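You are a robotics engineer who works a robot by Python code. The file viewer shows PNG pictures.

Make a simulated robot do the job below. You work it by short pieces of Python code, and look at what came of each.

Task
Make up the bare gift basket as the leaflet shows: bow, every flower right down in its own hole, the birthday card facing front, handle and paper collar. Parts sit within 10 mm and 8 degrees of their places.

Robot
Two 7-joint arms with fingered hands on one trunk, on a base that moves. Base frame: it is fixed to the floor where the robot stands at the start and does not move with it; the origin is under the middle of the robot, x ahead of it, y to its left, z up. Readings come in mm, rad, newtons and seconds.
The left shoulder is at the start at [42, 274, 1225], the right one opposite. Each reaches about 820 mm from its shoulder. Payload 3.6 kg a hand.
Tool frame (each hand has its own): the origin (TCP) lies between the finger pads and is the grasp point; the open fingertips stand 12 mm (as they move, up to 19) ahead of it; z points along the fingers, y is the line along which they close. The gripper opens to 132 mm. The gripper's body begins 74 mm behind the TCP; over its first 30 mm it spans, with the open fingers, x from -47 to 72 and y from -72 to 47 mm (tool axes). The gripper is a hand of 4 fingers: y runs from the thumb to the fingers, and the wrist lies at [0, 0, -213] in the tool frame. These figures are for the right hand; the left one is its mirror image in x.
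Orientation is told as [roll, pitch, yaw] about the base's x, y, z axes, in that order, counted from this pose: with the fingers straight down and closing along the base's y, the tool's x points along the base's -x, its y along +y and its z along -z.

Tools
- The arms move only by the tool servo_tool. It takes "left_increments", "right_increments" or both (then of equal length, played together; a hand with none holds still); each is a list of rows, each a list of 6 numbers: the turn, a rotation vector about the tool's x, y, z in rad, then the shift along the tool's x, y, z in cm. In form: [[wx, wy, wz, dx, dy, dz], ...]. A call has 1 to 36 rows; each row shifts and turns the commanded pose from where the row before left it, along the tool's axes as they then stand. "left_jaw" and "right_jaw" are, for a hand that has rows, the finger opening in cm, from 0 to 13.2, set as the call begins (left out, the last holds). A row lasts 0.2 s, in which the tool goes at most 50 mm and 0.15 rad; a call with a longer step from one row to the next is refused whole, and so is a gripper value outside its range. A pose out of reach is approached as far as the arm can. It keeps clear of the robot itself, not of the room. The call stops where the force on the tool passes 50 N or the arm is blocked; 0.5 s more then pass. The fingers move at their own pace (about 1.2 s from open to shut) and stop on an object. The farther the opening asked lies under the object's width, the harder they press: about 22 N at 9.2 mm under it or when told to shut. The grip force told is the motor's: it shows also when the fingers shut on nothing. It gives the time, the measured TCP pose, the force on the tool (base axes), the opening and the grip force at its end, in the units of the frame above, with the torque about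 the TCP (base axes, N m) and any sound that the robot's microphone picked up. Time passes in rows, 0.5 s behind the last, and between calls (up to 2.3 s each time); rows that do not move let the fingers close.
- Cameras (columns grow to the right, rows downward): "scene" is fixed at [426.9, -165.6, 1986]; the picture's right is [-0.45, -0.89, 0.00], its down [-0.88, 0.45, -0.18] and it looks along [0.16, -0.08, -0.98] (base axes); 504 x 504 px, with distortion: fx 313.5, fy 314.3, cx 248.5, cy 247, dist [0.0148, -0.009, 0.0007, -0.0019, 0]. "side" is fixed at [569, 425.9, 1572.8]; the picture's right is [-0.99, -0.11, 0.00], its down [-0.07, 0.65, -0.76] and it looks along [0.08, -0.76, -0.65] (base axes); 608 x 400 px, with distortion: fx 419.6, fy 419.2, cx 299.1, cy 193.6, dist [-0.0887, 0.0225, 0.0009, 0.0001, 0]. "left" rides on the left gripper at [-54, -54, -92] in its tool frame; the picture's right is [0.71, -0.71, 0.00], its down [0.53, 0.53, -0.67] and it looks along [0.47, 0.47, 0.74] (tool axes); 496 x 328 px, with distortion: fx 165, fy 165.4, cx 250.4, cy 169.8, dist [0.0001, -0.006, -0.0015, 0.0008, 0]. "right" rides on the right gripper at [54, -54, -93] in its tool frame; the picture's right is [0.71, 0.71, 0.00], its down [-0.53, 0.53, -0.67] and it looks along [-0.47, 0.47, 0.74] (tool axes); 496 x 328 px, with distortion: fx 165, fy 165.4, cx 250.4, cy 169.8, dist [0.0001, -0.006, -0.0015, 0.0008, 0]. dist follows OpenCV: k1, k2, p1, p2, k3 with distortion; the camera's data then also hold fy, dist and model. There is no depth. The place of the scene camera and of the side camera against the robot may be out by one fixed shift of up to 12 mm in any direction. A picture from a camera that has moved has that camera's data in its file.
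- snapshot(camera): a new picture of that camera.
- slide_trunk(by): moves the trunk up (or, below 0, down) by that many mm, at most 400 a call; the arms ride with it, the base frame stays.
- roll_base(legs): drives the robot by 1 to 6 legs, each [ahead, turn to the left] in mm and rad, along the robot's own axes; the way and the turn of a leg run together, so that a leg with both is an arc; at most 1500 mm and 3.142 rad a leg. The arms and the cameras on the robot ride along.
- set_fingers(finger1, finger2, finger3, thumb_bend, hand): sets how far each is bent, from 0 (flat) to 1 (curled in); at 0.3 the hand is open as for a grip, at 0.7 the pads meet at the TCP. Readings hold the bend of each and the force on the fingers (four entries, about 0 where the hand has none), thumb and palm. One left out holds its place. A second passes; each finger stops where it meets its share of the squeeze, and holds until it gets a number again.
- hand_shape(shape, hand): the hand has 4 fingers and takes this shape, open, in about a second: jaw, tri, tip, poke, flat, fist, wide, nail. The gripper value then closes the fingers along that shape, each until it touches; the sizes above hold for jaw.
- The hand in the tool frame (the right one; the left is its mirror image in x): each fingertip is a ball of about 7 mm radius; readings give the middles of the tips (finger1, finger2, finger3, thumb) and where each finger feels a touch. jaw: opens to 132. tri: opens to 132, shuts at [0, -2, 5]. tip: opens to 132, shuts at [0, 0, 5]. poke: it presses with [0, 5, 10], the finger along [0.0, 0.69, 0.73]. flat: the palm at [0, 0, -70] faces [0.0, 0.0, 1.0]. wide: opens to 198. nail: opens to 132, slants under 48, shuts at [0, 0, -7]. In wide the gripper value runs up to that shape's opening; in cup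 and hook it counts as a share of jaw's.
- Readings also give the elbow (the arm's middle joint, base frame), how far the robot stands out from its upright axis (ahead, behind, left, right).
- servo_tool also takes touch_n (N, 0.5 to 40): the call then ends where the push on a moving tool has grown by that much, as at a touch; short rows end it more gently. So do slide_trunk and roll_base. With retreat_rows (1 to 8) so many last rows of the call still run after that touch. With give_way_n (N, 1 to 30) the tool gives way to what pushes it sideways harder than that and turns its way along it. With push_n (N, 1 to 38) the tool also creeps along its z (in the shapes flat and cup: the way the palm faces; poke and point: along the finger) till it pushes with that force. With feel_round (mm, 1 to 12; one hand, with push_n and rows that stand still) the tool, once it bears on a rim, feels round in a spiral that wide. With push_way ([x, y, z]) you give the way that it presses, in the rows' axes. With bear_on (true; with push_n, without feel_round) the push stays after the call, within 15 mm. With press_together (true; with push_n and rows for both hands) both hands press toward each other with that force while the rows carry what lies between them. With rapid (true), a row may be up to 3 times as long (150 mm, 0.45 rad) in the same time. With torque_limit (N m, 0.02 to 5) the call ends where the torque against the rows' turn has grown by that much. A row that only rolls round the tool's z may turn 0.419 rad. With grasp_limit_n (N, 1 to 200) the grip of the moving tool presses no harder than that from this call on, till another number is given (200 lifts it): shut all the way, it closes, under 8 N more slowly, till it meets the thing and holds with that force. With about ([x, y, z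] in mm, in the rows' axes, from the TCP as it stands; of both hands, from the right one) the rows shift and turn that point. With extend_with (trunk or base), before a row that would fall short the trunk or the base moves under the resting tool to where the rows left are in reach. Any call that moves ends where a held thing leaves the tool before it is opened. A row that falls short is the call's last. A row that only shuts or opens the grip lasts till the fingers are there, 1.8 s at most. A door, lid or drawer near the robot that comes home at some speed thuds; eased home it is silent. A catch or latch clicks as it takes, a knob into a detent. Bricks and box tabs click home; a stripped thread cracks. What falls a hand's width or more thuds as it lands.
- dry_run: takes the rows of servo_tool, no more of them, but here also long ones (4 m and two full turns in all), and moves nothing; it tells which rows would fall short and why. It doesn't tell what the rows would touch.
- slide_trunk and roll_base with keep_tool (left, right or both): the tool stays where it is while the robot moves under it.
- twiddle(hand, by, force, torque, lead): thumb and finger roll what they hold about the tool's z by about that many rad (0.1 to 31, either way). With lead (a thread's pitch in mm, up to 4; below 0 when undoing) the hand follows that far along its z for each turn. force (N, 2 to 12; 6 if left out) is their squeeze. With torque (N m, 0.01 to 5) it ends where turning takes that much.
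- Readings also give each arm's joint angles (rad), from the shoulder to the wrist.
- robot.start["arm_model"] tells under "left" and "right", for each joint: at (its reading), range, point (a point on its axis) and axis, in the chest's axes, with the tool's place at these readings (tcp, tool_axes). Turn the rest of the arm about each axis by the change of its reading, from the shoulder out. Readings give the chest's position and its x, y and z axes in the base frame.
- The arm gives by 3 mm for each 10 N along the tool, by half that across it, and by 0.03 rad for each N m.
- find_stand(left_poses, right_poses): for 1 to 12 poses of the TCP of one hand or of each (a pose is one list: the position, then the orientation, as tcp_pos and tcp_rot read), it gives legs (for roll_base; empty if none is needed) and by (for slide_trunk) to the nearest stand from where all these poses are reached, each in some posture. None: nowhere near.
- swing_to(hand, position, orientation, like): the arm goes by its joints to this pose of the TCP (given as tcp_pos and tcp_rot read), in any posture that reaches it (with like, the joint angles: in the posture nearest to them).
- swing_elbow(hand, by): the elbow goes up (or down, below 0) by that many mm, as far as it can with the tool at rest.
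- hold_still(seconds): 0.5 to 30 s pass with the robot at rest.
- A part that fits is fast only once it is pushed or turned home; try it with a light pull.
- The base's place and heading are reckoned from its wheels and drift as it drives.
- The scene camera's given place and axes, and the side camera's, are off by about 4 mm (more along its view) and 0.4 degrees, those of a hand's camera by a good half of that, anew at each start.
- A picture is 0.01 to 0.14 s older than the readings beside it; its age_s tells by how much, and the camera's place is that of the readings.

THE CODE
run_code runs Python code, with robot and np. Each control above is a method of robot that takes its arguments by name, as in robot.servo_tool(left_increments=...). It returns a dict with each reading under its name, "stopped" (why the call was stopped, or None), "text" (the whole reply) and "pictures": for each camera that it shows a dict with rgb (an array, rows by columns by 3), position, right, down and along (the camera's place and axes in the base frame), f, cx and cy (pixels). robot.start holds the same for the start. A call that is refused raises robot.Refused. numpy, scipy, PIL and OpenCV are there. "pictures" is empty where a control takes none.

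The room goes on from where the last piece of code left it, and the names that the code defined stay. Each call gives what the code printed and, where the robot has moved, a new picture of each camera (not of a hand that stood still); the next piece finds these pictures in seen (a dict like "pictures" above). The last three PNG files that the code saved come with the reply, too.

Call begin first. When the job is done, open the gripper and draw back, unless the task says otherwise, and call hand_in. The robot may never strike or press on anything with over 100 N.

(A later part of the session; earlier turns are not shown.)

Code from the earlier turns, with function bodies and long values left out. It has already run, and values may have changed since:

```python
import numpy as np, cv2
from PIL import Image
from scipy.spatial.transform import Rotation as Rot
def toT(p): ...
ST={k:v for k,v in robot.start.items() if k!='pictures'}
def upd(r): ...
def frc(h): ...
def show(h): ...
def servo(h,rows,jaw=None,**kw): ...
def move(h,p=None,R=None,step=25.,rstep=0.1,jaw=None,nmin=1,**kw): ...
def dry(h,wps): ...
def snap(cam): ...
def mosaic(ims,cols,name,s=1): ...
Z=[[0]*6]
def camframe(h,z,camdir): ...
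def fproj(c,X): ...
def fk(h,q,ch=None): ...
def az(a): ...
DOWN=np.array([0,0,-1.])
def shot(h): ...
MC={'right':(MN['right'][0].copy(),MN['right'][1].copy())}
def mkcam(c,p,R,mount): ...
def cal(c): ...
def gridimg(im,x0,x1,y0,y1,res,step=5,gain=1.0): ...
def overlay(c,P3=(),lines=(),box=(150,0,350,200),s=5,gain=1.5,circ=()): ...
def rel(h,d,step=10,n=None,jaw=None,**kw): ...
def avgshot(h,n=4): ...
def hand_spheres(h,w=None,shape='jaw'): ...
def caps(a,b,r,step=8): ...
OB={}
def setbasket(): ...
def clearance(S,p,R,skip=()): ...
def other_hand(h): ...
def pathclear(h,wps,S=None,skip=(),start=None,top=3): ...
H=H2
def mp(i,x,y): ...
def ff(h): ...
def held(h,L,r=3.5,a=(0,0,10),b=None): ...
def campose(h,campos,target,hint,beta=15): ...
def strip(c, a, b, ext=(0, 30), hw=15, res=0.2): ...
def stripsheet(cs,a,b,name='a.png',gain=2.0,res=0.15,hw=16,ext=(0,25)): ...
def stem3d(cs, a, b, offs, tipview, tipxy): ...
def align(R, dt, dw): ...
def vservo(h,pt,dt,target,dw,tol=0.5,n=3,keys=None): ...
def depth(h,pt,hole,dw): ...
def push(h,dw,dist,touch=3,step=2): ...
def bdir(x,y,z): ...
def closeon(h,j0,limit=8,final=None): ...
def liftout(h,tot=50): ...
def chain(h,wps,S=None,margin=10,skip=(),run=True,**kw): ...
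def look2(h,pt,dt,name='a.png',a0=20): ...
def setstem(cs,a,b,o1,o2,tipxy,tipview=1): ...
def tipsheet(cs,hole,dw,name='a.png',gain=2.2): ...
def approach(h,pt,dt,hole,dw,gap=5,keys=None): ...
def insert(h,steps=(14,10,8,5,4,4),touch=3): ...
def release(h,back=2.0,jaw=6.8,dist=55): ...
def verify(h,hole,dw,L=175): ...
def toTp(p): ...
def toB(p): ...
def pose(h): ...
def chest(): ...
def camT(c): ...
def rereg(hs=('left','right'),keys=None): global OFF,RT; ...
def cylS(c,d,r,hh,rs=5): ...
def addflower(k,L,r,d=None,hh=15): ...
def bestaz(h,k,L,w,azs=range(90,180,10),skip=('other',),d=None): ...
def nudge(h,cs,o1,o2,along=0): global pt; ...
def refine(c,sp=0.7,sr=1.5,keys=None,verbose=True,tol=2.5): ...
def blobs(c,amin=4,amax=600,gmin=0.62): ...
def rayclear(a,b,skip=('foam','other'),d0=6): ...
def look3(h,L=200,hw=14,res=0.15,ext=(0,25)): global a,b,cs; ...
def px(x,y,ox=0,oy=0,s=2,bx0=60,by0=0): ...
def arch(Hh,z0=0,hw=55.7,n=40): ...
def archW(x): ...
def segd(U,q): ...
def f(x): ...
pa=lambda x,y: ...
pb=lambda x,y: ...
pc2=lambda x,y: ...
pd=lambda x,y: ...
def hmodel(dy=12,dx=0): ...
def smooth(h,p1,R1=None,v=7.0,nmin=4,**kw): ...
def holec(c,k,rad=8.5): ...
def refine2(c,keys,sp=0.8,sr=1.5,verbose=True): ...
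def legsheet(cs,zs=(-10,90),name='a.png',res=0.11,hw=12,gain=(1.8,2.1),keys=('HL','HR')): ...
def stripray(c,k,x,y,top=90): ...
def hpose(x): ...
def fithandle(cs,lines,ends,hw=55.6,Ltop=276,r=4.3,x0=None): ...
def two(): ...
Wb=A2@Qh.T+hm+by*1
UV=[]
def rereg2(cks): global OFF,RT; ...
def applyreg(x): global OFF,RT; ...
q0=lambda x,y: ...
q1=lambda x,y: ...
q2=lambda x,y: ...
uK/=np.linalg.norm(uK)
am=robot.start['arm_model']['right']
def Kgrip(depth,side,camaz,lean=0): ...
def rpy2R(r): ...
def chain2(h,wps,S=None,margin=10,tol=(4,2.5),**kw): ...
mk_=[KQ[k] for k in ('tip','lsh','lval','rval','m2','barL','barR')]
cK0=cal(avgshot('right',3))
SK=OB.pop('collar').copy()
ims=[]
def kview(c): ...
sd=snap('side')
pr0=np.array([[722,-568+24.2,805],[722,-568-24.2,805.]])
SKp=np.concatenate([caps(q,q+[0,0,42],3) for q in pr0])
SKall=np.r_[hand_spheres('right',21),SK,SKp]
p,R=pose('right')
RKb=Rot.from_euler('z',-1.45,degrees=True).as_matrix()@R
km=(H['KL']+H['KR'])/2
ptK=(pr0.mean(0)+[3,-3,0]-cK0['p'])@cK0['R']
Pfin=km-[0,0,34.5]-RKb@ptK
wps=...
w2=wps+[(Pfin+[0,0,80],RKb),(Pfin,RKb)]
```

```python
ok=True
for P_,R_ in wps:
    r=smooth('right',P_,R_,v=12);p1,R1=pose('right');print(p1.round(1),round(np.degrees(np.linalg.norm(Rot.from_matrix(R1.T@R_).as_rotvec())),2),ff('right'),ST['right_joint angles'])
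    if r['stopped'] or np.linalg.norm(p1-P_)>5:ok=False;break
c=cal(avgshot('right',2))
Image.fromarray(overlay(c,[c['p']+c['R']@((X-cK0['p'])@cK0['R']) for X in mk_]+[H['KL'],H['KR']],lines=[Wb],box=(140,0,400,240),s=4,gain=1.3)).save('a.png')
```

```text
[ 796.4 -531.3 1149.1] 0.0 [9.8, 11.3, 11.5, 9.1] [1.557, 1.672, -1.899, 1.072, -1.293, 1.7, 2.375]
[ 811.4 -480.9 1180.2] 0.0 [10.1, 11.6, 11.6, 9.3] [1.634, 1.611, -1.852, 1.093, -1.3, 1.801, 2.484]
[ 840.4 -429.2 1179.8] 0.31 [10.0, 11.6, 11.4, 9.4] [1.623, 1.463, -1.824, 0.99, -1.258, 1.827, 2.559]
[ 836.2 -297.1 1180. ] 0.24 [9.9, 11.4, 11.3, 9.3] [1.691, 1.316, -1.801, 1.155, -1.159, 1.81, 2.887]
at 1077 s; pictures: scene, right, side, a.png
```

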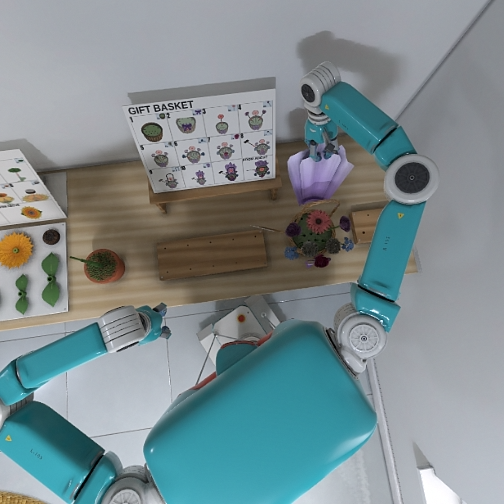

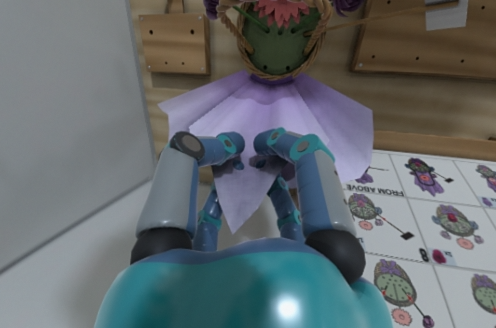

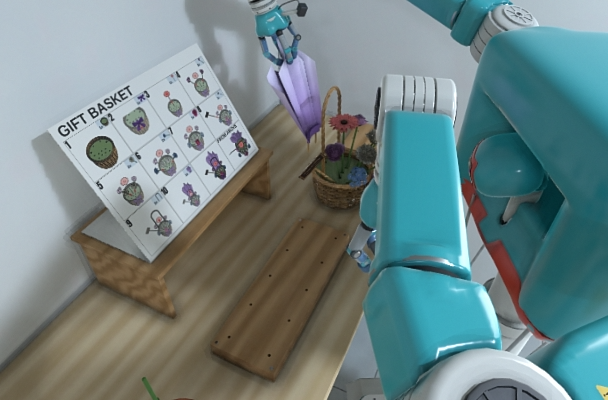

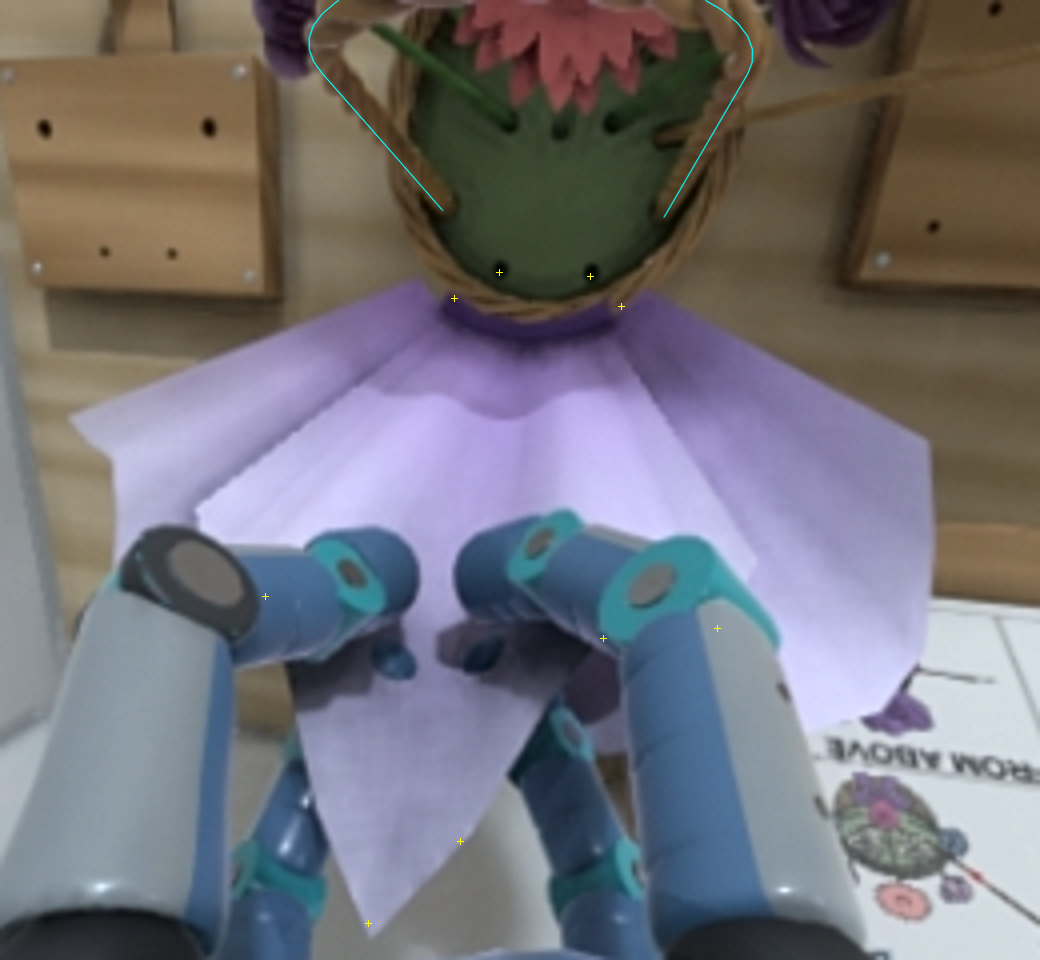

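```python
print(am['range'])
cHov=refine2(avgshot('right',4),['KL','KR'])
other_hand('left')
tg=[H['KL'],H['KR'],H['KL']+[0,0,18],H['KR']+[0,0,18]]
res=[]
for x in range(480,760,20):
  for y in (-260,-220,-180,-140,-100):
    for z in range(940,1200,20):
        cp0=np.array([x,y,z],float)
        if np.linalg.norm(cp0-km)>310:continue
        rc=min(rayclear(t_,cp0,skip=('foam','other'),d0=12)[0][1] for t_ in tg)
        if rc>1.5:res.append((x,y,z,rc))
print(len(res),res)
```

```text
[[-1.15192, 2.96706], [-0.40143, 2.56563], [-2.56563, 2.56563], [0.03491, 2.51327], [-2.86234, 2.86234], [-2.00713, 2.00713], [-3.00197, 3.00197]]
ref2 {'KL': ([-1.4, 0.6], np.float64(5.9)), 'KR': ([-1.3, 0.4], np.float64(5.8))} [ 1.  -0.4 -0.2 -0.4 -0.8 -0. ] rms 0.04
107 [(480, -260, 940, 1.6), (500, -260, 940, 1.7), (520, -260, 940, 2.4), (540, -260, 940, 3.0), (540, -260, 960, 1.8), (540, -260, 980, 2.0), (540, -180, 940, 3.9), (560, -260, 1080, 2.1), (560, -260, 1100, 2.7), (560, -260, 1120, 3.1), (560, -220, 1080, 2.2), (560, -220, 1100, 3.6), (560, -220, 1120, 3.4), (560, -140, 1040, 4.4), (560, -140, 1060, 4.1), (580, -220, 1060, 5.3), (580, -220, 1080, 6.7), (580, -220, 1100, 5.7), (580, -220, 1120, 5.6), (580, -180, 1020, 2.2), (600, -220, 940, 2.2), (600, -220, 1020, 3.0), (600, -220, 1040, 6.1), (600, -220, 1060, 2.6), (600, -220, 1080, 1.7), (600, -220, 1100, 1.9), (600, -220, 1120, 3.1), (600, -220, 1140, 2.3), (600, -180, 1000, 2.9), (600, -180, 1020, 4.2), (620, -260, 940, 3.4), (620, -260, 960, 3.5), (620, -260, 1020, 1.9), (620, -260, 1040, 1.8), (620, -220, 940, 2.5), (620, -220, 1020, 2.5), (620, -220, 1120, 3.6), (620, -180, 940, 2.3), (640, -260, 940, 6.1), (640, -260, 960, 8.4), (640, -260, 980, 8.2), (640, -260, 1000, 7.5), (640, -260, 1020, 7.1), (640, -260, 1040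, 6.7), (640, -260, 1060, 3.0), (640, -220, 1100, 3.5), (640, -220, 1120, 2.1), (660, -260, 940, 8.4), (660, -260, 960, 11.0), (660, -260, 980, 10.0), (660, -260, 1000, 9.2), (660, -260, 1020, 8.6), (660, -260, 1040, 4.1), (660, -220, 940, 4.8), (660, -220, 1080, 3.7), (660, -220, 1100, 6.0), (660, -220, 1120, 2.6), (680, -260, 940, 10.7), (680, -260, 960, 9.4), (680, -260, 980, 8.5), (680, -260, 1000, 7.8), (680, -260, 1020, 7.3), (700, -260, 940, 8.3), (700, -260, 960, 7.3), (700, -260, 980, 6.7), (700, -260, 1000, 6.3), (700, -260, 1020, 6.0), (700, -260, 1040, 5.5), (700, -260, 1060, 3.0), (700, -260, 1160, 2.5), (720, -260, 940, 5.3), (720, -260, 960, 4.9), (720, -260, 980, 4.6), (720, -260, 1000, 4.5), (720, -260, 1020, 4.4), (720, -260, 1040, 4.4), (720, -260, 1060, 4.3), (720, -260, 1080, 4.3), (720, -220, 960, 1.7), (720, -220, 980, 2.6), (720, -220, 1000, 3.1), (720, -220, 1020, 2.6), (720, -220, 1040, 2.0), (720, -180, 1060, 2.1), (720, -180, 1080, 2.4), (720, -180, 1100, 2.4), (720, -180, 1120, 2.4), (720, -180, 1140, 2.4), (720, -180, 1160, 2.5), (720, -140, 1140, 2.0), (740, -260, 960, 1.7), (740, -260, 980, 2.2), (740, -260, 1000, 2.5), (740, -260, 1020, 2.8), (740, -260, 1040, 2.9), (740, -260, 1060, 3.1), (740, -260, 1080, 3.2), (740, -260, 1100, 3.2), (740, -260, 1120, 3.3), (740, -260, 1140, 3.4), (740, -260, 1160, 3.4), (740, -260, 1180, 3.5), (740, -220, 1080, 1.7), (740, -220, 1100, 1.9), (740, -220, 1120, 2.0), (740, -220, 1140, 2.2), (740, -220, 1160, 2.3)]
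at 1077 s; pictures: none, as the robot has not moved
```

```python
pk,Rk=pose('right')
OB['kk']=np.r_[np.c_[SKall[:,:3]@Rk.T+pk,SKall[:,3]],np.c_[SKall[:,:3]@RKb.T+Pfin,SKall[:,3]]]
prH=np.array([pk+Rk@((q+[3,-3,0]-cK0['p'])@cK0['R']) for q in pr0]);print(prH)
hints=dict(up=(0,0,1),fw=(1,0,0),rt=(0,-1,0),lf=(0,1,0),upfw=(1,0,1),uprt=(0,-1,1),fwrt=(1,-1,0),dn=(0,0,-1),bk=(-1,0,0))
def findviews(cps,target,minc=18,rays=()):
    for cp0 in cps:
        cp0=np.array(cp0,float);rc=min([rayclear(t_,cp0,skip=('foam','other','kk'),d0=12)[0][1] for t_ in rays]) if len(rays) else None
        for hn,hint in hints.items():
            for beta in (8,):
                P_,R_=campose('left',cp0,target,hint,beta)
                cl=clearance(hand_spheres('left',30),P_,R_,skip=('other',));m=min(cl.items(),key=lambda kv:kv[1])
                if m[1]>minc:
                    t=dry('left',[(P_+[-30,40,50],R_),(P_,R_)])['text'].split('\n')[0]
                    if t.startswith('every'):print(cp0,rc,hn,beta,P_.round(),R_[:,2].round(2),m[0],round(m[1]))
findviews([(580,-220,1080),(570,-215,1100),(555,-205,1105),(560,-140,1050),(545,-125,1060)],km+[0,0,25],rays=tg)
print()
findviews([(680,-40,1110),(690,-20,1060),(670,-20,1000),(680,0,960),(700,-60,1150)],prH.mean(0)+[0,0,0],rays=[prH[0],prH[1],prH[0]+[0,0,25],prH[1]+[0,0,25]])
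```

```text
[[ 767.039 -276.148  930.991]
 [ 765.843 -324.533  931.153]]
[ 545. -125. 1060.] 3.8 rt 8 [ 635. -138.  986.] [ 0.56 -0.69 -0.46] f_C 21

[ 670.  -20. 1000.] 1.2 fwrt 8 [ 651. -126.  953.] [ 0.44 -0.88 -0.17] f_C 21
at 1077 s; pictures: scene, side
```

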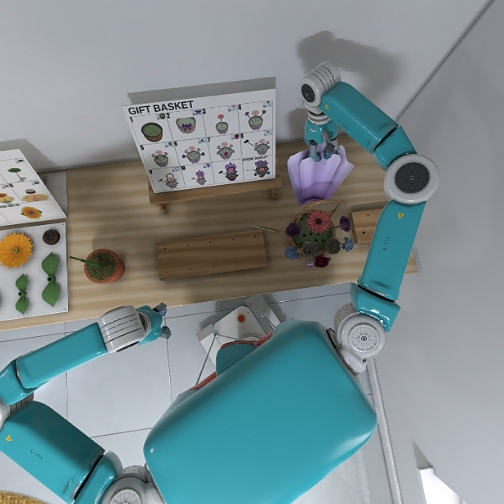

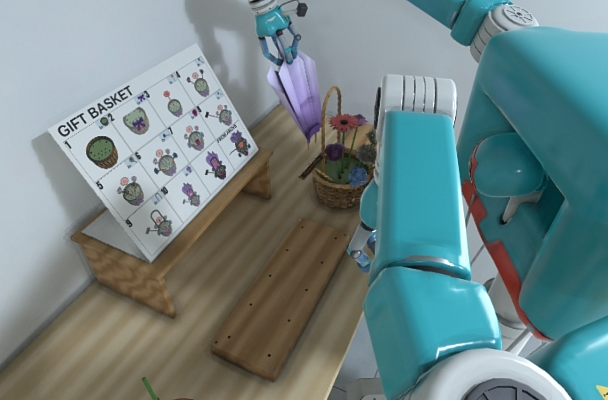

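```python
mc=MC['left']
def gen(cp0,targets,minc=18,maxn=4,w=30,skip=('other',)):
    cp0=np.array(cp0,float);out=[];S_=hand_spheres('left',w);sh=fk('left',ST['left_joint angles'])[2][1]
    cd=cal(shot('left')) if 0 else UV[0]
    for tilt in (0,20,40,60):
      for ta in ((0,) if tilt==0 else range(-120,61,30)):
        z=az(ta)*np.sin(np.radians(tilt))+DOWN*np.cos(np.radians(tilt))
        for ca in range(-40,300,20):
            try:R_=camframe('left',z,az(ca))
            except AssertionError: continue
            P_=cp0-R_@mc[0];wr=P_-z*213
            if np.linalg.norm(wr-sh)>585:continue
            uv=fproj(mkcam(cd,P_,R_,mc),np.array(targets))
            cam=mkcam(cd,P_,R_,mc)
            if ((np.array(targets)-cam['position'])@cam['along']).min()<50:continue
            if not np.all(np.isfinite(uv)) or uv[:,0].min()<25 or uv[:,0].max()>470 or uv[:,1].min()<15 or uv[:,1].max()>300:continue
            if not np.all((np.abs(uv[:,0]-250)>150)|(uv[:,1]<100)):continue
            cl=clearance(S_,P_,R_,skip);m=min(cl.items(),key=lambda kv:kv[1])
            if m[1]>minc:out.append((m[1],m[0],tilt,ta,ca,P_,R_,uv.mean(0)))
    out.sort(key=lambda o:-o[0]);good=[]
    for o in out[:40]:
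        t=dry('left',[(o[5]+[-15,40,50],o[6]),(o[5],o[6])])['text'].split('\n')[0]
        if t.startswith('every'):
            good.append(o);print(cp0,round(o[0]),o[1:5],o[5].round(),o[7].round())
            if len(good)>=maxn:break
    if not good:print(cp0,'none of',len(out))
    return good
GV={}
for cp0 in [(580,-220,1080),(570,-215,1100),(560,-140,1050),(590,-170,1030),(690,-50,1120),(680,-30,1060),(660,-220,1100)]:
    GV[cp0]=gen(cp0,[H['KL'],H['KR'],prH[0]+[0,0,35],prH[1]+[0,0,35]],maxn=3)
```

```text
[ 580. -220. 1080.] none of 0
[ 570. -215. 1100.] none of 0
[ 560. -140. 1050.] none of 0
[ 590. -170. 1030.] none of 0
[ 690.  -50. 1120.] none of 0
[ 680.  -30. 1060.] none of 0
[ 660. -220. 1100.] none of 0
at 1077 s; pictures: none, as the robot has not moved
```

```python
p_,R_,J=fk('left',ST['left_joint angles']);print(J.round(),p_,pose('left')[0])
P_,R_=campose('left',(580,-220,1080),km+[0,0,25],(0,0,1),8)
print(P_,np.linalg.norm(P_-R_[:,2]*213-J[1]),sorted([(round(v),k) for k,v in clearance(hand_spheres('left',30),P_,R_,('other',)).items()])[:3])
print(fproj(mkcam(UV[0],P_,R_,mc),np.array([H['KL'],H['KR'],prH[0]+[0,0,35]])))
print(dry('left',[(P_+[-15,40,50],R_),(P_,R_)])['text'][:300])
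```

```text
[[ 143.  181. 1295.]
 [ 134.  246. 1312.]
 [ 191.  320. 1317.]
 [ 347.  475. 1334.]
 [ 399.  395. 1353.]
 [ 449.  209. 1383.]
 [ 449.  208. 1328.]] [ 448.719  206.795 1169.668] [ 448.657  206.978 1169.   ]
[ 607.389 -234.206  967.093] 558.9140668302964 [(-19, 'f_WL'), (-16, 'f_BL'), (11, 'f_PL')]
[[235.191  80.528]
 [266.039  66.971]
 [209.766 -15.706]]
left hand would fall short: row 6, 7, 8, 9, 10 (row 6: the arm would meet the robot's body; short by 33.0 mm and 0.157 rad; no clear posture reaches the last pose from here; with extend_with the robot looks for a place from which the rows are in reach)
left fingertips at the last pose, as now bent (
at 1077 s; pictures: scene, side
```

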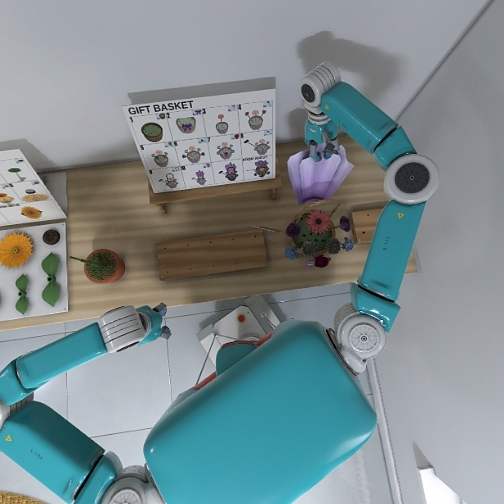

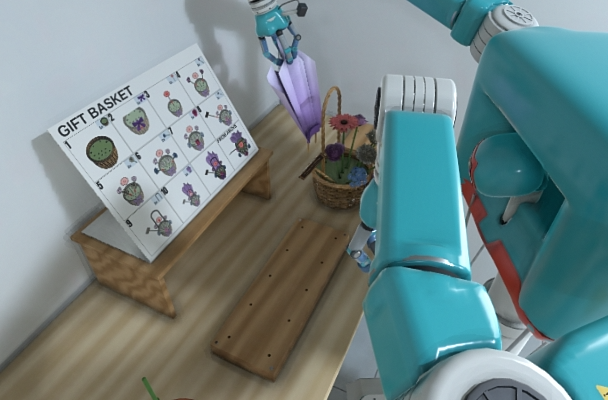

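```python
for cp0 in [(560,-140,1050),(545,-125,1060),(530,-110,1070),(550,-200,1110),(530,-190,1130)]:
    print(cp0,min(rayclear(t_,np.array(cp0,float),skip=('foam','other','kk'),d0=12)[0][1] for t_ in tg))
    GV[cp0]=gen(cp0,[H['KL'],H['KR'],H['KL']+[0,0,25],H['KR']+[0,0,25]],maxn=3,minc=15)
for cp0 in [(680,-20,1130),(660,0,1060),(660,0,980),(640,-20,1000)]:
    GV[cp0]=gen(cp0,[prH[0],prH[1],prH[0]+[0,0,35],prH[1]+[0,0,35]],maxn=3,minc=15)
def avgfix(n,k=4):
    c=snap(n);A=c['rgb'].astype(float)
    for i in range(k-1):A+=snap(n)['rgb']
    c['rgb']=(A/k).round().astype(np.uint8);return c
sd=avgfix('side',6)
Image.fromarray(overlay(sd,[H['KL'],H['KR'],H['HR'],prH[0],prH[1]],box=(280,105,380,205),s=9,gain=1.5)).save('a.png')
```

```text
(560, -140, 1050) 4.2
[ 560. -140. 1050.] none of 0
(545, -125, 1060) 3.8
[ 545. -125. 1060.] 23 ('f_C', 40, -60, 240) [ 620. -125.  970.] [179.  56.]
[ 545. -125. 1060.] 18 ('f_C', 60, -60, 260) [ 629. -148.  982.] [239.  84.]
(530, -110, 1070) 3.6
[ 530. -110. 1070.] 42 ('f_C', 60, -60, 140) [ 621. -184. 1073.] [302.  48.]
[ 530. -110. 1070.] 39 ('f_C', 40, -60, 240) [ 605. -110.  980.] [176.  55.]
[ 530. -110. 1070.] 37 ('f_BL', 60, -60, 280) [ 592. -134.  974.] [219.  73.]
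(550, -200, 1110) 4.3
[ 550. -200. 1110.] none of 13
(530, -190, 1130) 4.4
[ 530. -190. 1130.] none of 25
[ 680.  -20. 1130.] 42 ('f_C', 60, -60, 100) [ 698. -136. 1133.] [213.  43.]
[ 680.  -20. 1130.] 28 ('f_C', 60, -60, 80) [ 676. -136. 1115.] [224.  59.]
[ 680.  -20. 1130.] 26 ('f_C', 40, -60, 0) [ 643.  -85. 1040.] [329.  37.]
[ 660.    0. 1060.] 33 ('f_C', 60, -60, 140) [ 751.  -74. 1063.] [198.  34.]
[ 660.    0. 1060.] 30 ('f_C', 60, -60, -20) [638. -84. 982.] [303.  37.]
[ 660.    0. 1060.] 27 ('f_C', 60, -60, 0) [636. -95. 996.] [296.  53.]
[660.   0. 980.] 34 ('f_C', 60, -60, 0) [636. -95. 916.] [353.  40.]
[660.   0. 980.] 27 ('f_C', 60, -30, 160) [771. -37. 992.] [51. 49.]
[660.   0. 980.] 25 ('f_C', 60, -60, 20) [ 637. -102.  928.] [342.  63.]
[ 640.  -20. 1000.] 34 ('f_C', 40, -60, 40) [ 612. -113.  935.] [402.  80.]
[ 640.  -20. 1000.] 31 ('f_BL', 60, -60, 20) [ 617. -122.  948.] [330.  41.]
[ 640.  -20. 1000.] 30 ('f_BL', 60, -60, 40) [ 620. -128.  959.] [323.  57.]
at 1077 s; pictures: scene, side, a.png
```

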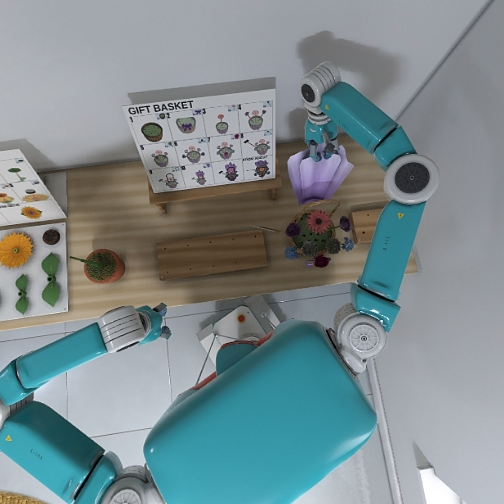

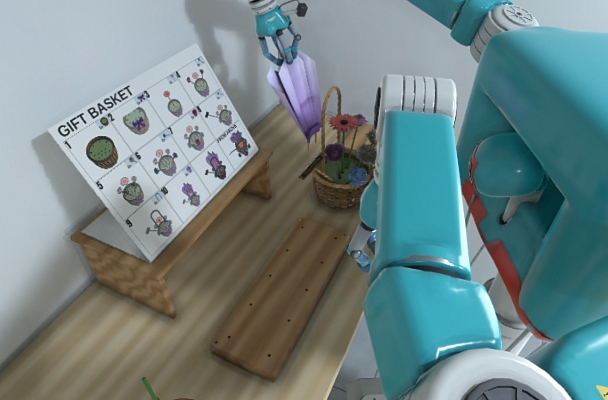

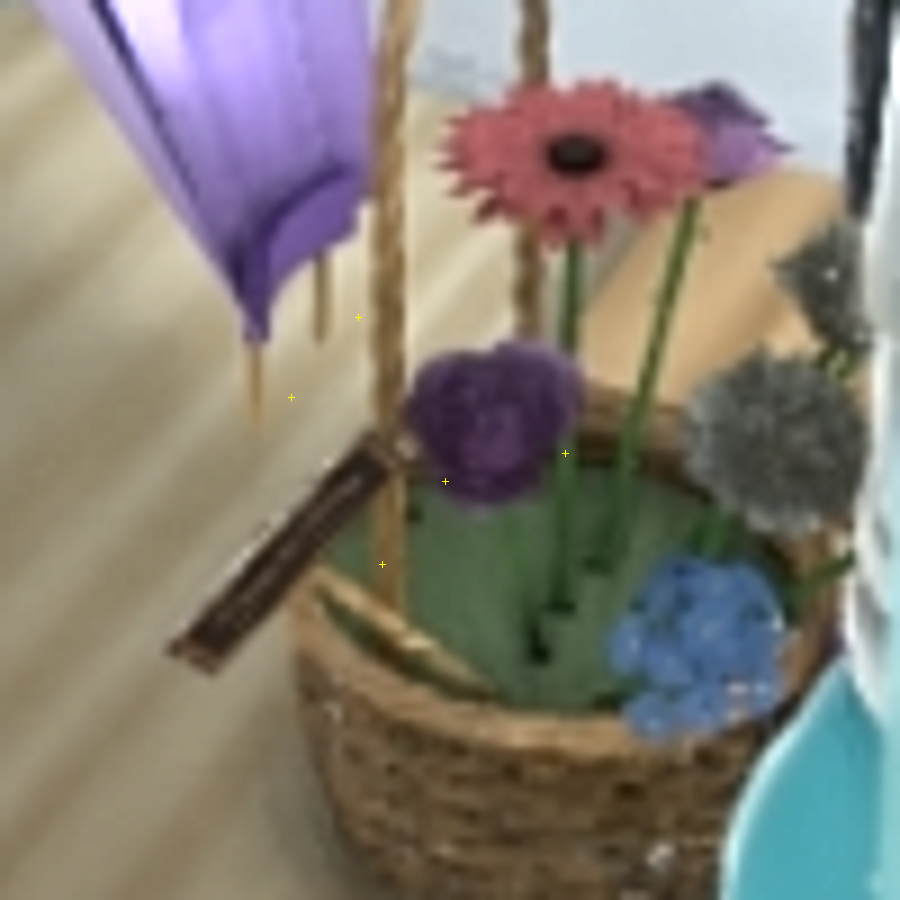

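```python
servo('left',Z*3,3.0)
PV=[]
for o in (GV[(680,-20,1130)][0],GV[(530,-110,1070)][0]):
    P_,R_=o[5],o[6]
    ok=chain2('left',[(P_+[-25,40,50],R_),(P_,R_)],margin=15);show('left')
    if not ok:break
    PV.append(avgshot('left',4))
    if len(PV)==1: r=move('left',P_+[-35,40,40],R_,step=15)
mosaic([overlay(cal(c),[H['KL'],H['KR'],prH[0],prH[1]],box=(int(u[0])-70,0,int(u[0])+70,130),s=5.5,gain=1.8) for c,u in zip(PV,[fproj(cal(c),km)[0] for c in PV])],2,'a.png')
```

```text
[('f_C', 43), ('handle', 98), ('f_PL', 116)] every row is in reach
left p [ 699.4 -137.4 1133.6] z [ 0.433 -0.749 -0.501] y [-0.815 -0.563  0.136] F [-0.6 -0.3  0.6] w 28.2 g 0.0 elb [ 430.  250. 1209.] q [ 1.31 -0.11 -1.07  1.2   1.19 -0.67 -1.49] stop None
[('f_C', 43), ('f_PL', 50), ('f_WL', 70)] every row is in reach
left p [ 619.4 -183.2 1071.5] z [ 0.431 -0.75  -0.502] y [ 0.11  -0.509  0.854] F [ 0.1 -1.  -0.1] w 28.2 g 0.0 elb [ 427.  246. 1199.] q [ 1.3  -0.12 -1.36  1.4   0.77 -0.56  0.35] stop None
at 1092 s; pictures: scene, left, side, a.png
```

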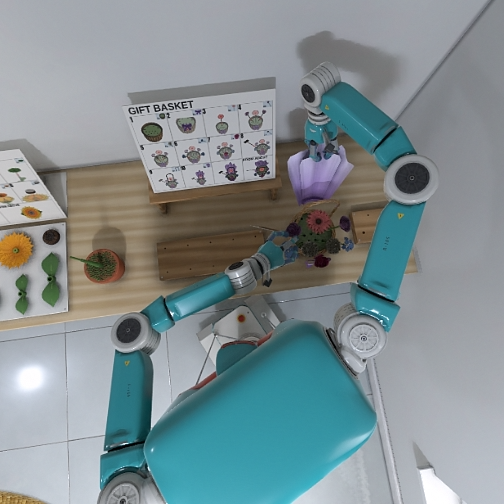

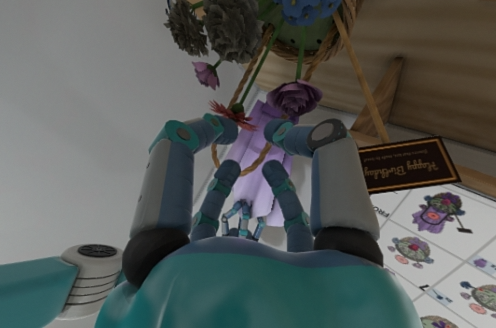

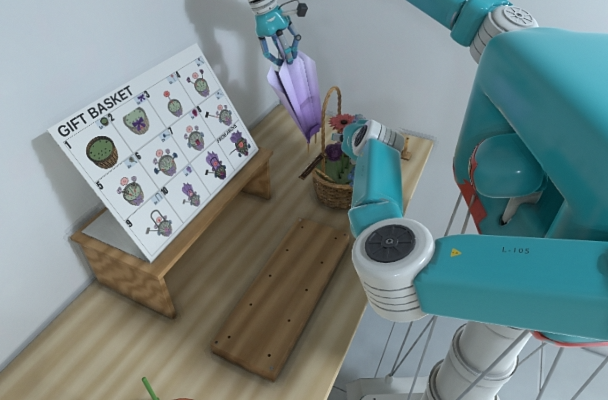

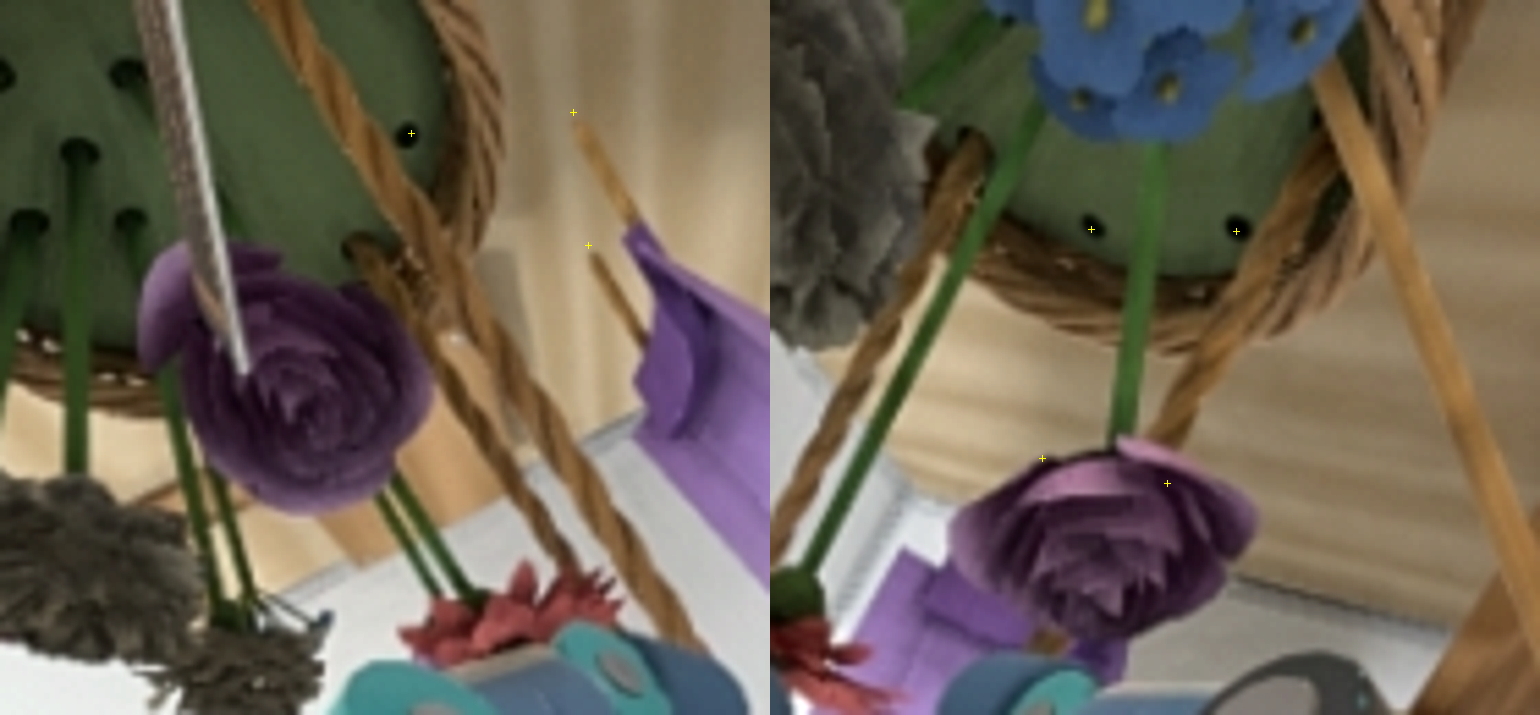

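```python
c1=refine2(PV[0],['KL']);c2=refine2(PV[1],['KL','KR'])
ims=[]
for q in prH:
    im,u,v,L=strip(c1,q+[0,0,45],q,(0,10),10,0.08);print(v.round(2))
    ims.append(gridimg(im,-45,10,-10,10,0.08,5,1.7))
# side camera, shifted so that hole KR fits
def shiftcam(c,X,uv):
    d=dict(c);du=np.array(uv)-fproj(c,X)[0];d['cx']=c['cx']+du[0];d['cy']=c['cy']+du[1];return d
sdc=shiftcam(sd,H['KR'],np.array([(412+.5)/9-.5+280,(513+.5)/9-.5+105]))
for q in prH:
    im,u,v,L=strip(sdc,q+[0,0,45],q,(0,10),10,0.08);print(v.round(2))
    ims.append(gridimg(im,-45,10,-10,10,0.08,5,1.4))
mosaic(ims,2,'a.png')
```

```text
ref2 {'KL': ([0.2, 0.2], np.float64(19.2))} [-0.2 -0.1  0.1 -0.1  0.1 -0.1] rms 0.0
ref2 {'KL': ([-1.0, 0.9], np.float64(6.9)), 'KR': ([-0.9, 1.0], np.float64(6.5))} [ 0.3 -0.3  0.5 -0.3 -0.4 -0. ] rms 0.02
[-0.95 -0.32 -0.  ]
[-0.96 -0.27 -0.  ]
[-0.92 -0.39 -0.  ]
[-0.93 -0.37 -0.  ]
at 1092 s; pictures: a.png
```

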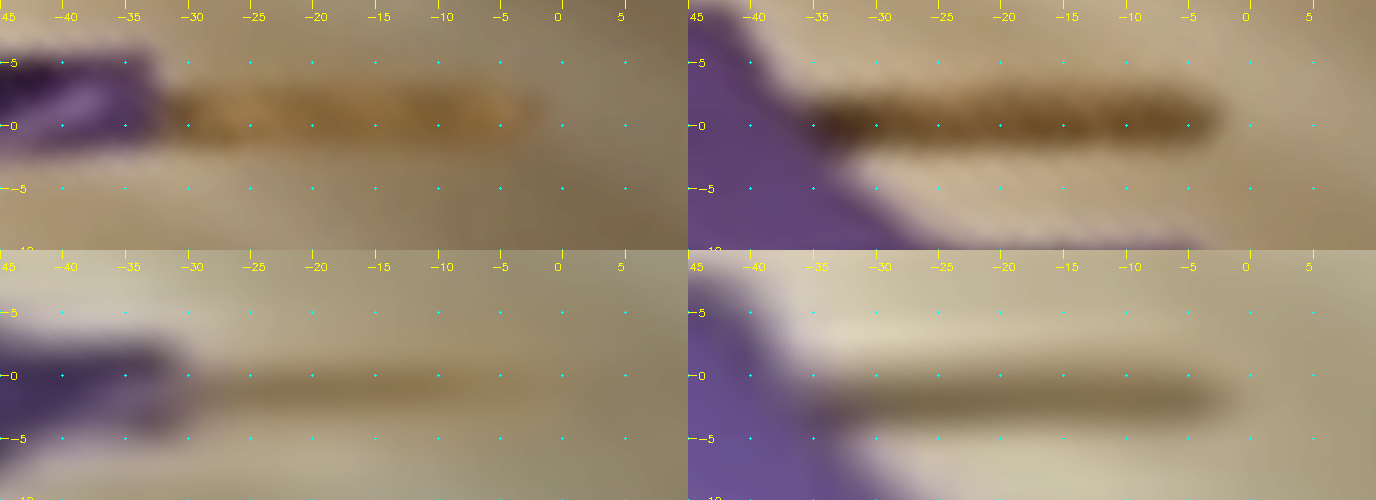

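```python
pk,Rk=pose('right');prT=(prH+[1.0,-0.4,1.5]-pk)@Rk
d=km-(prH.mean(0)+[1.1,-0.4,0]);d[2]=0;print(d)
r=smooth('right',pk+d,Rk,v=5);show('right')
p,R=pose('right')
r=rel('right',np.array([pk[0]+d[0]-p[0],pk[1]+d[1]-p[1],-41]),step=3,touch_n=2);show('right');print(ff('right'))
def kstrips(name='a.png',top=50):
    global cL,sdn
    cL=refine2(avgshot('left',4),KEYS)
    s_=avgfix('side',4);sdn=dict(sdc);sdn['rgb']=s_['rgb'];ims=[]
    for c,g in ((cL,2.4),(sdn,1.7)):
        for k in ('KL','KR'):
            im,u,v,L=strip(c,H[k]+[0,0,top],H[k],(0,10),10,0.08);print(k,v.round(2),end=' ')
            ims.append(gridimg(im,-top,10,-10,10,0.08,5,g))
    mosaic(ims,2,name)
KEYS=['KL','KR'];kstrips()
Image.fromarray(overlay(cL,[H['KL'],H['KR']],box=(235,0,365,110),s=7,gain=2.0)).save('b.png')
```

```text
[-32.281  -0.624   0.   ]
right p [ 803.3 -299.8 1180.2] z [-0.309 -0.183 -0.933] y [ 0.645  0.68  -0.347] F [-0.1  0.7 -0.2] w 20.4 g 12.1 elb [ 626. -413. 1412.] q [ 1.72  1.42 -1.79  1.36 -1.15  1.79  3.  ] stop None
right p [ 803.9 -297.7 1139.8] z [-0.311 -0.184 -0.933] y [ 0.645  0.68  -0.349] F [0.1 0.3 0.1] w 20.4 g 12.0 elb [ 632. -411. 1401.] q [ 1.64  1.4  -1.8   1.39 -1.17  1.7   3.  ] stop None
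[9.6, 11.3, 10.7, 9.1]
ref2 {'KL': ([-2.2, 0.6], np.float64(7.1)), 'KR': ([-2.2, 0.8], np.float64(6.4))} [ 1.   0.2  0.8 -0.  -0.7  0.2] rms 0.02
KL [-0.63 -0.78 -0.  ] KR [-0.72 -0.69 -0.  ] KL [-0.93 -0.36 -0.  ] KR [-0.94 -0.35 -0.  ]
at 1097 s; pictures: scene, right, side, a.png, b.png
```

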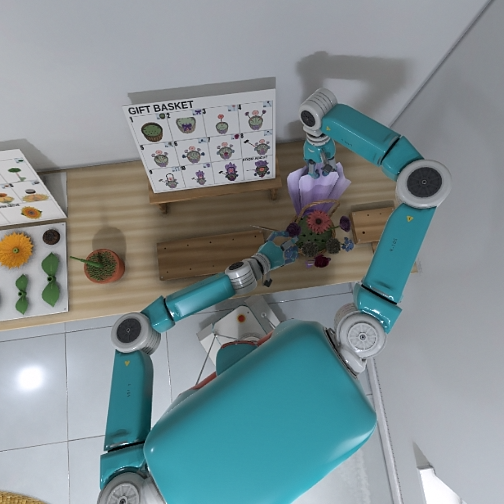

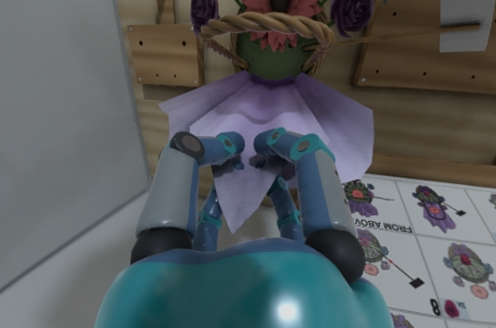

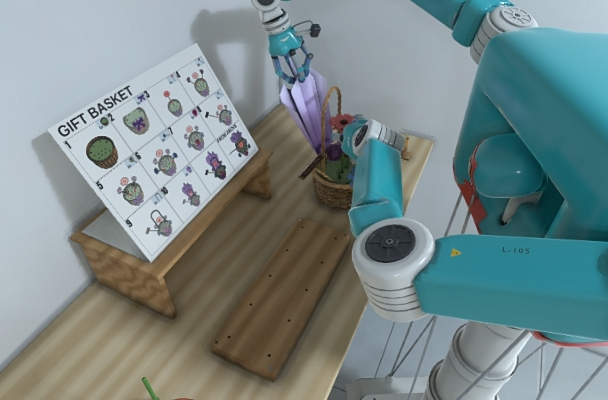

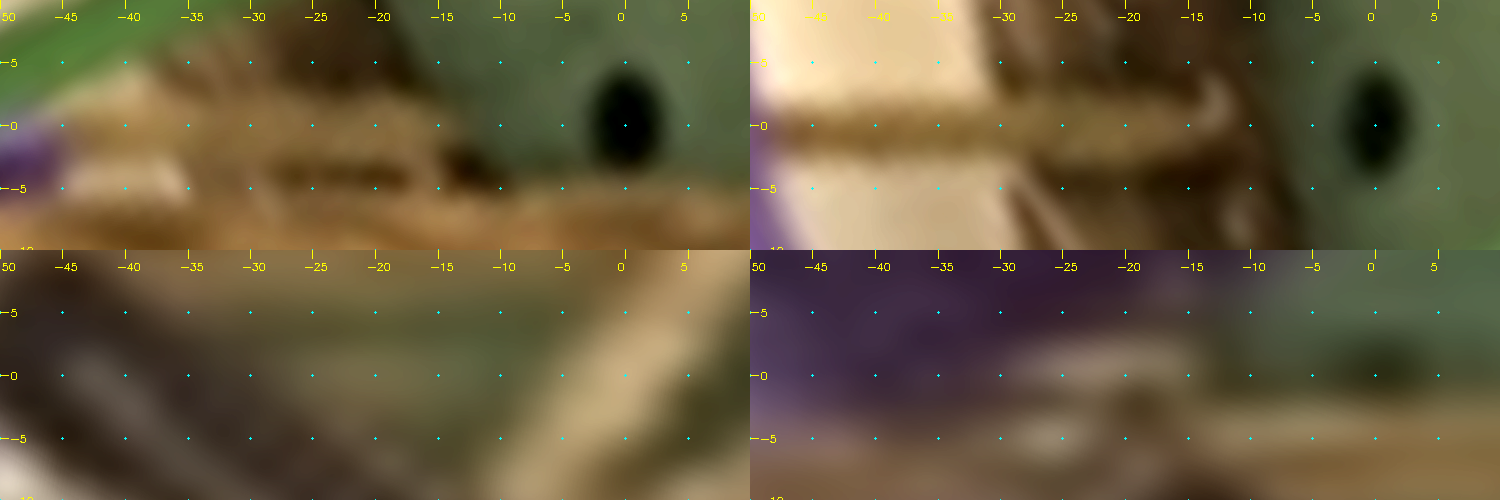

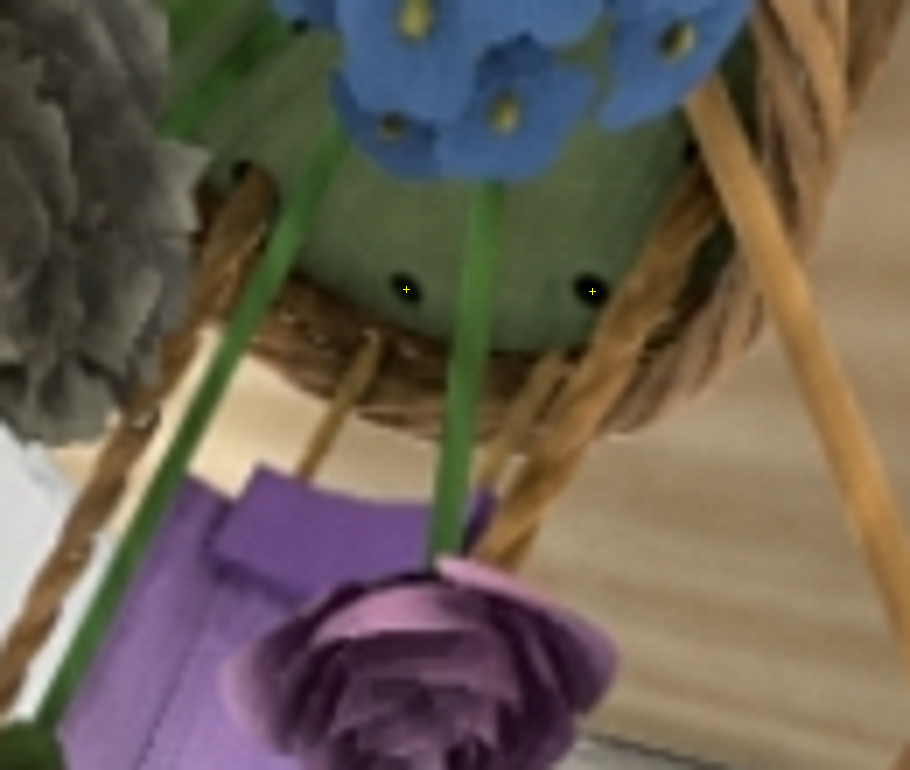

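```python
z0=pose('right')[0][2]
for dz in (10,10,10):
    r=rel('right',[0,0,-dz],step=1.5,touch_n=3);p,R=pose('right')
    print(p.round(1),'depth',round(z0-p[2]-14,1),'ang',round(np.degrees(np.linalg.norm(Rot.from_matrix(R.T@Rk).as_rotvec())),2),frc('right').round(1),ff('right'),ST['right_joint angles'][6])
    if r['stopped']:break
KEYS=[];
def kstrips2(name='a.png',top=50):
    c=dict(cL);c['rgb']=avgshot('left',4)['rgb'];ims=[]
    for k in ('KL','KR'):
        ims.append(gridimg(strip(c,H[k]+[0,0,top],H[k],(0,10),10,0.08)[0],-top,10,-10,10,0.08,5,2.4))
    mosaic(ims,2,name);Image.fromarray(overlay(c,[],box=(235,0,365,110),s=7,gain=2.0)).save('b.png')
kstrips2()
```

```text
[ 804.9 -297.1 1129.8] depth -4.0 ang 0.08 [-0.6 -0.2 -0.3] [9.8, 11.4, 10.8, 9.2] 3.005
[ 802.9 -298.6 1120. ] depth 5.8 ang 0.13 [-0.5 -0.6  0. ] [9.5, 11.2, 10.5, 8.9] 3.007
[ 804.  -296.6 1109.8] depth 16.0 ang 0.13 [ 0.8 -0.9 -0.3] [9.1, 11.0, 10.6, 9.4] 3.009
at 1103 s; pictures: scene, right, side, a.png, b.png
```

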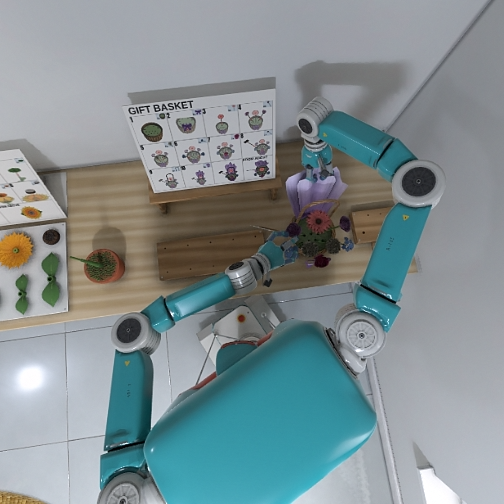

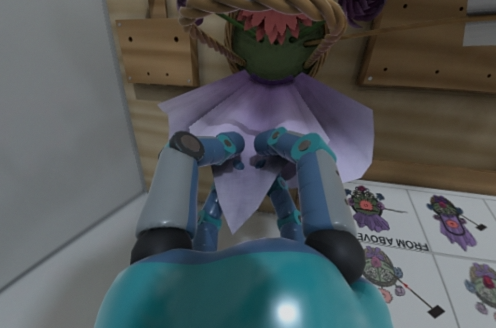

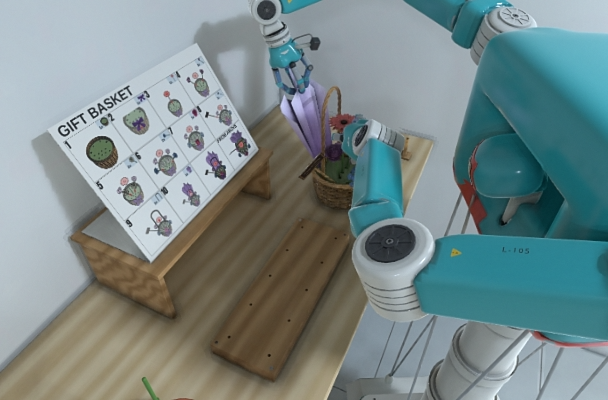

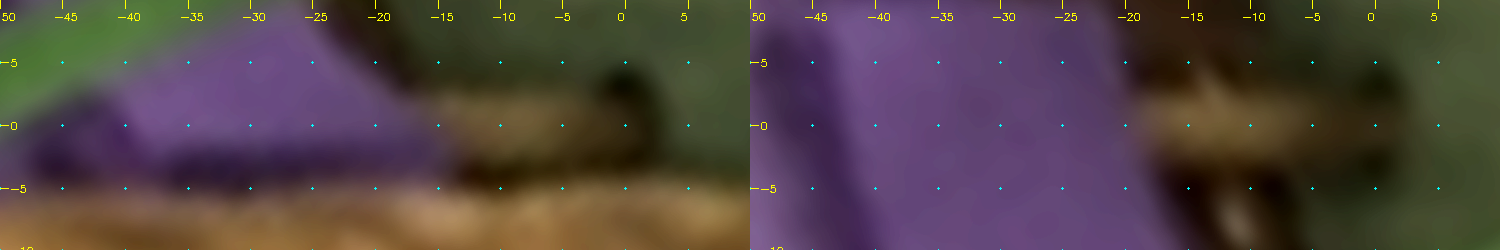

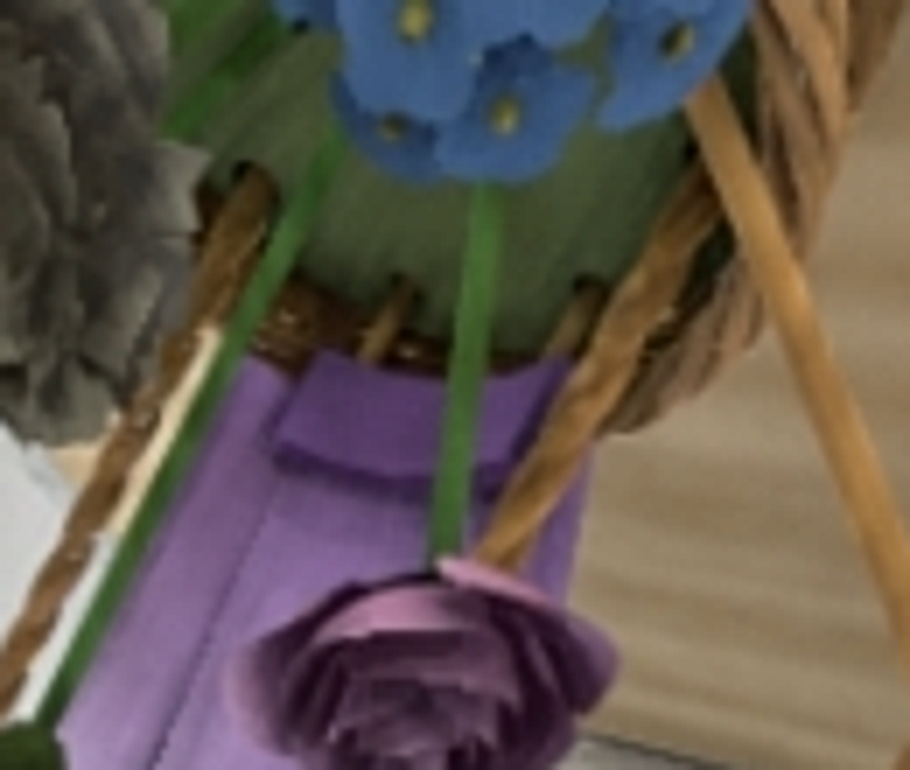

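```python
for dz in (10,5,4,4):
    r=rel('right',[0,0,-dz],step=1.0,touch_n=3);p,R=pose('right')
    print(p.round(1),'depth',round(z0-p[2]-14,1),'ang',round(np.degrees(np.linalg.norm(Rot.from_matrix(R.T@Rk).as_rotvec())),2),frc('right').round(1),ff('right'),ST.get('right_touch'))
    if r['stopped'] or frc('right')[2]>3:break
servo('right',Z*3);print('mean',toT(ST['right_mean force']).round(2),toT(ST['right_ft_torque']).round(2))
kstrips2()
c=cal(avgshot('right',2))
Image.fromarray(overlay(c,[c['p']+c['R']@((X-cK0['p'])@cK0['R']) for X in mk_],box=(160,10,380,240),s=3,gain=1.4)).save('c.png')
```

```text
[ 804.1 -297.8 1101.4] depth 24.4 ang 0.13 [ 0.5  0.8 -0.6] [8.9, 11.2, 10.6, 9.3] [[11.9, 3.4, 3.0], [1.5, 10.8, 4.1], [-11.3, -1.5, 2.1], [-2.8, -12.0, 5.0]]
[ 804.1 -296.8 1095.1] depth 30.7 ang 0.08 [-0.4  0.5 -0.3] [9.0, 11.0, 10.7, 9.3] [[11.1, 3.2, 3.1], [0.8, 10.8, 4.1], [-11.5, -1.5, 3.9], [-2.6, -12.0, 3.6]]
[ 801.9 -296.6 1091.6] depth 34.2 ang 0.13 [-0.3  0.5  0.5] [9.1, 11.0, 10.6, 9.3] [[11.0, 2.7, 2.6], [0.6, 11.2, 3.9], [-11.2, -1.4, 2.8], [-3.4, -12.8, 4.0]]
STOPPED stopped in row 3 (right hand): the force on the tool changed by as much as was asked; the commanded pose now lies on the row's line, as far along as the tool got
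[ 803.7 -297.8 1090.8] depth 35.0 ang 0.14 [ 0.9 -1.8  2.3] [9.4, 11.1, 10.8, 9.1] [[10.9, 2.4, 2.9], [1.6, 11.2, 3.5], [-11.4, -0.6, 2.6], [-3.0, -12.3, 4.6]]
mean [ 1.12 -0.33  2.54] [0.   0.   0.02]
at 1111 s; pictures: scene, right, side, a.png, b.png, c.png
```

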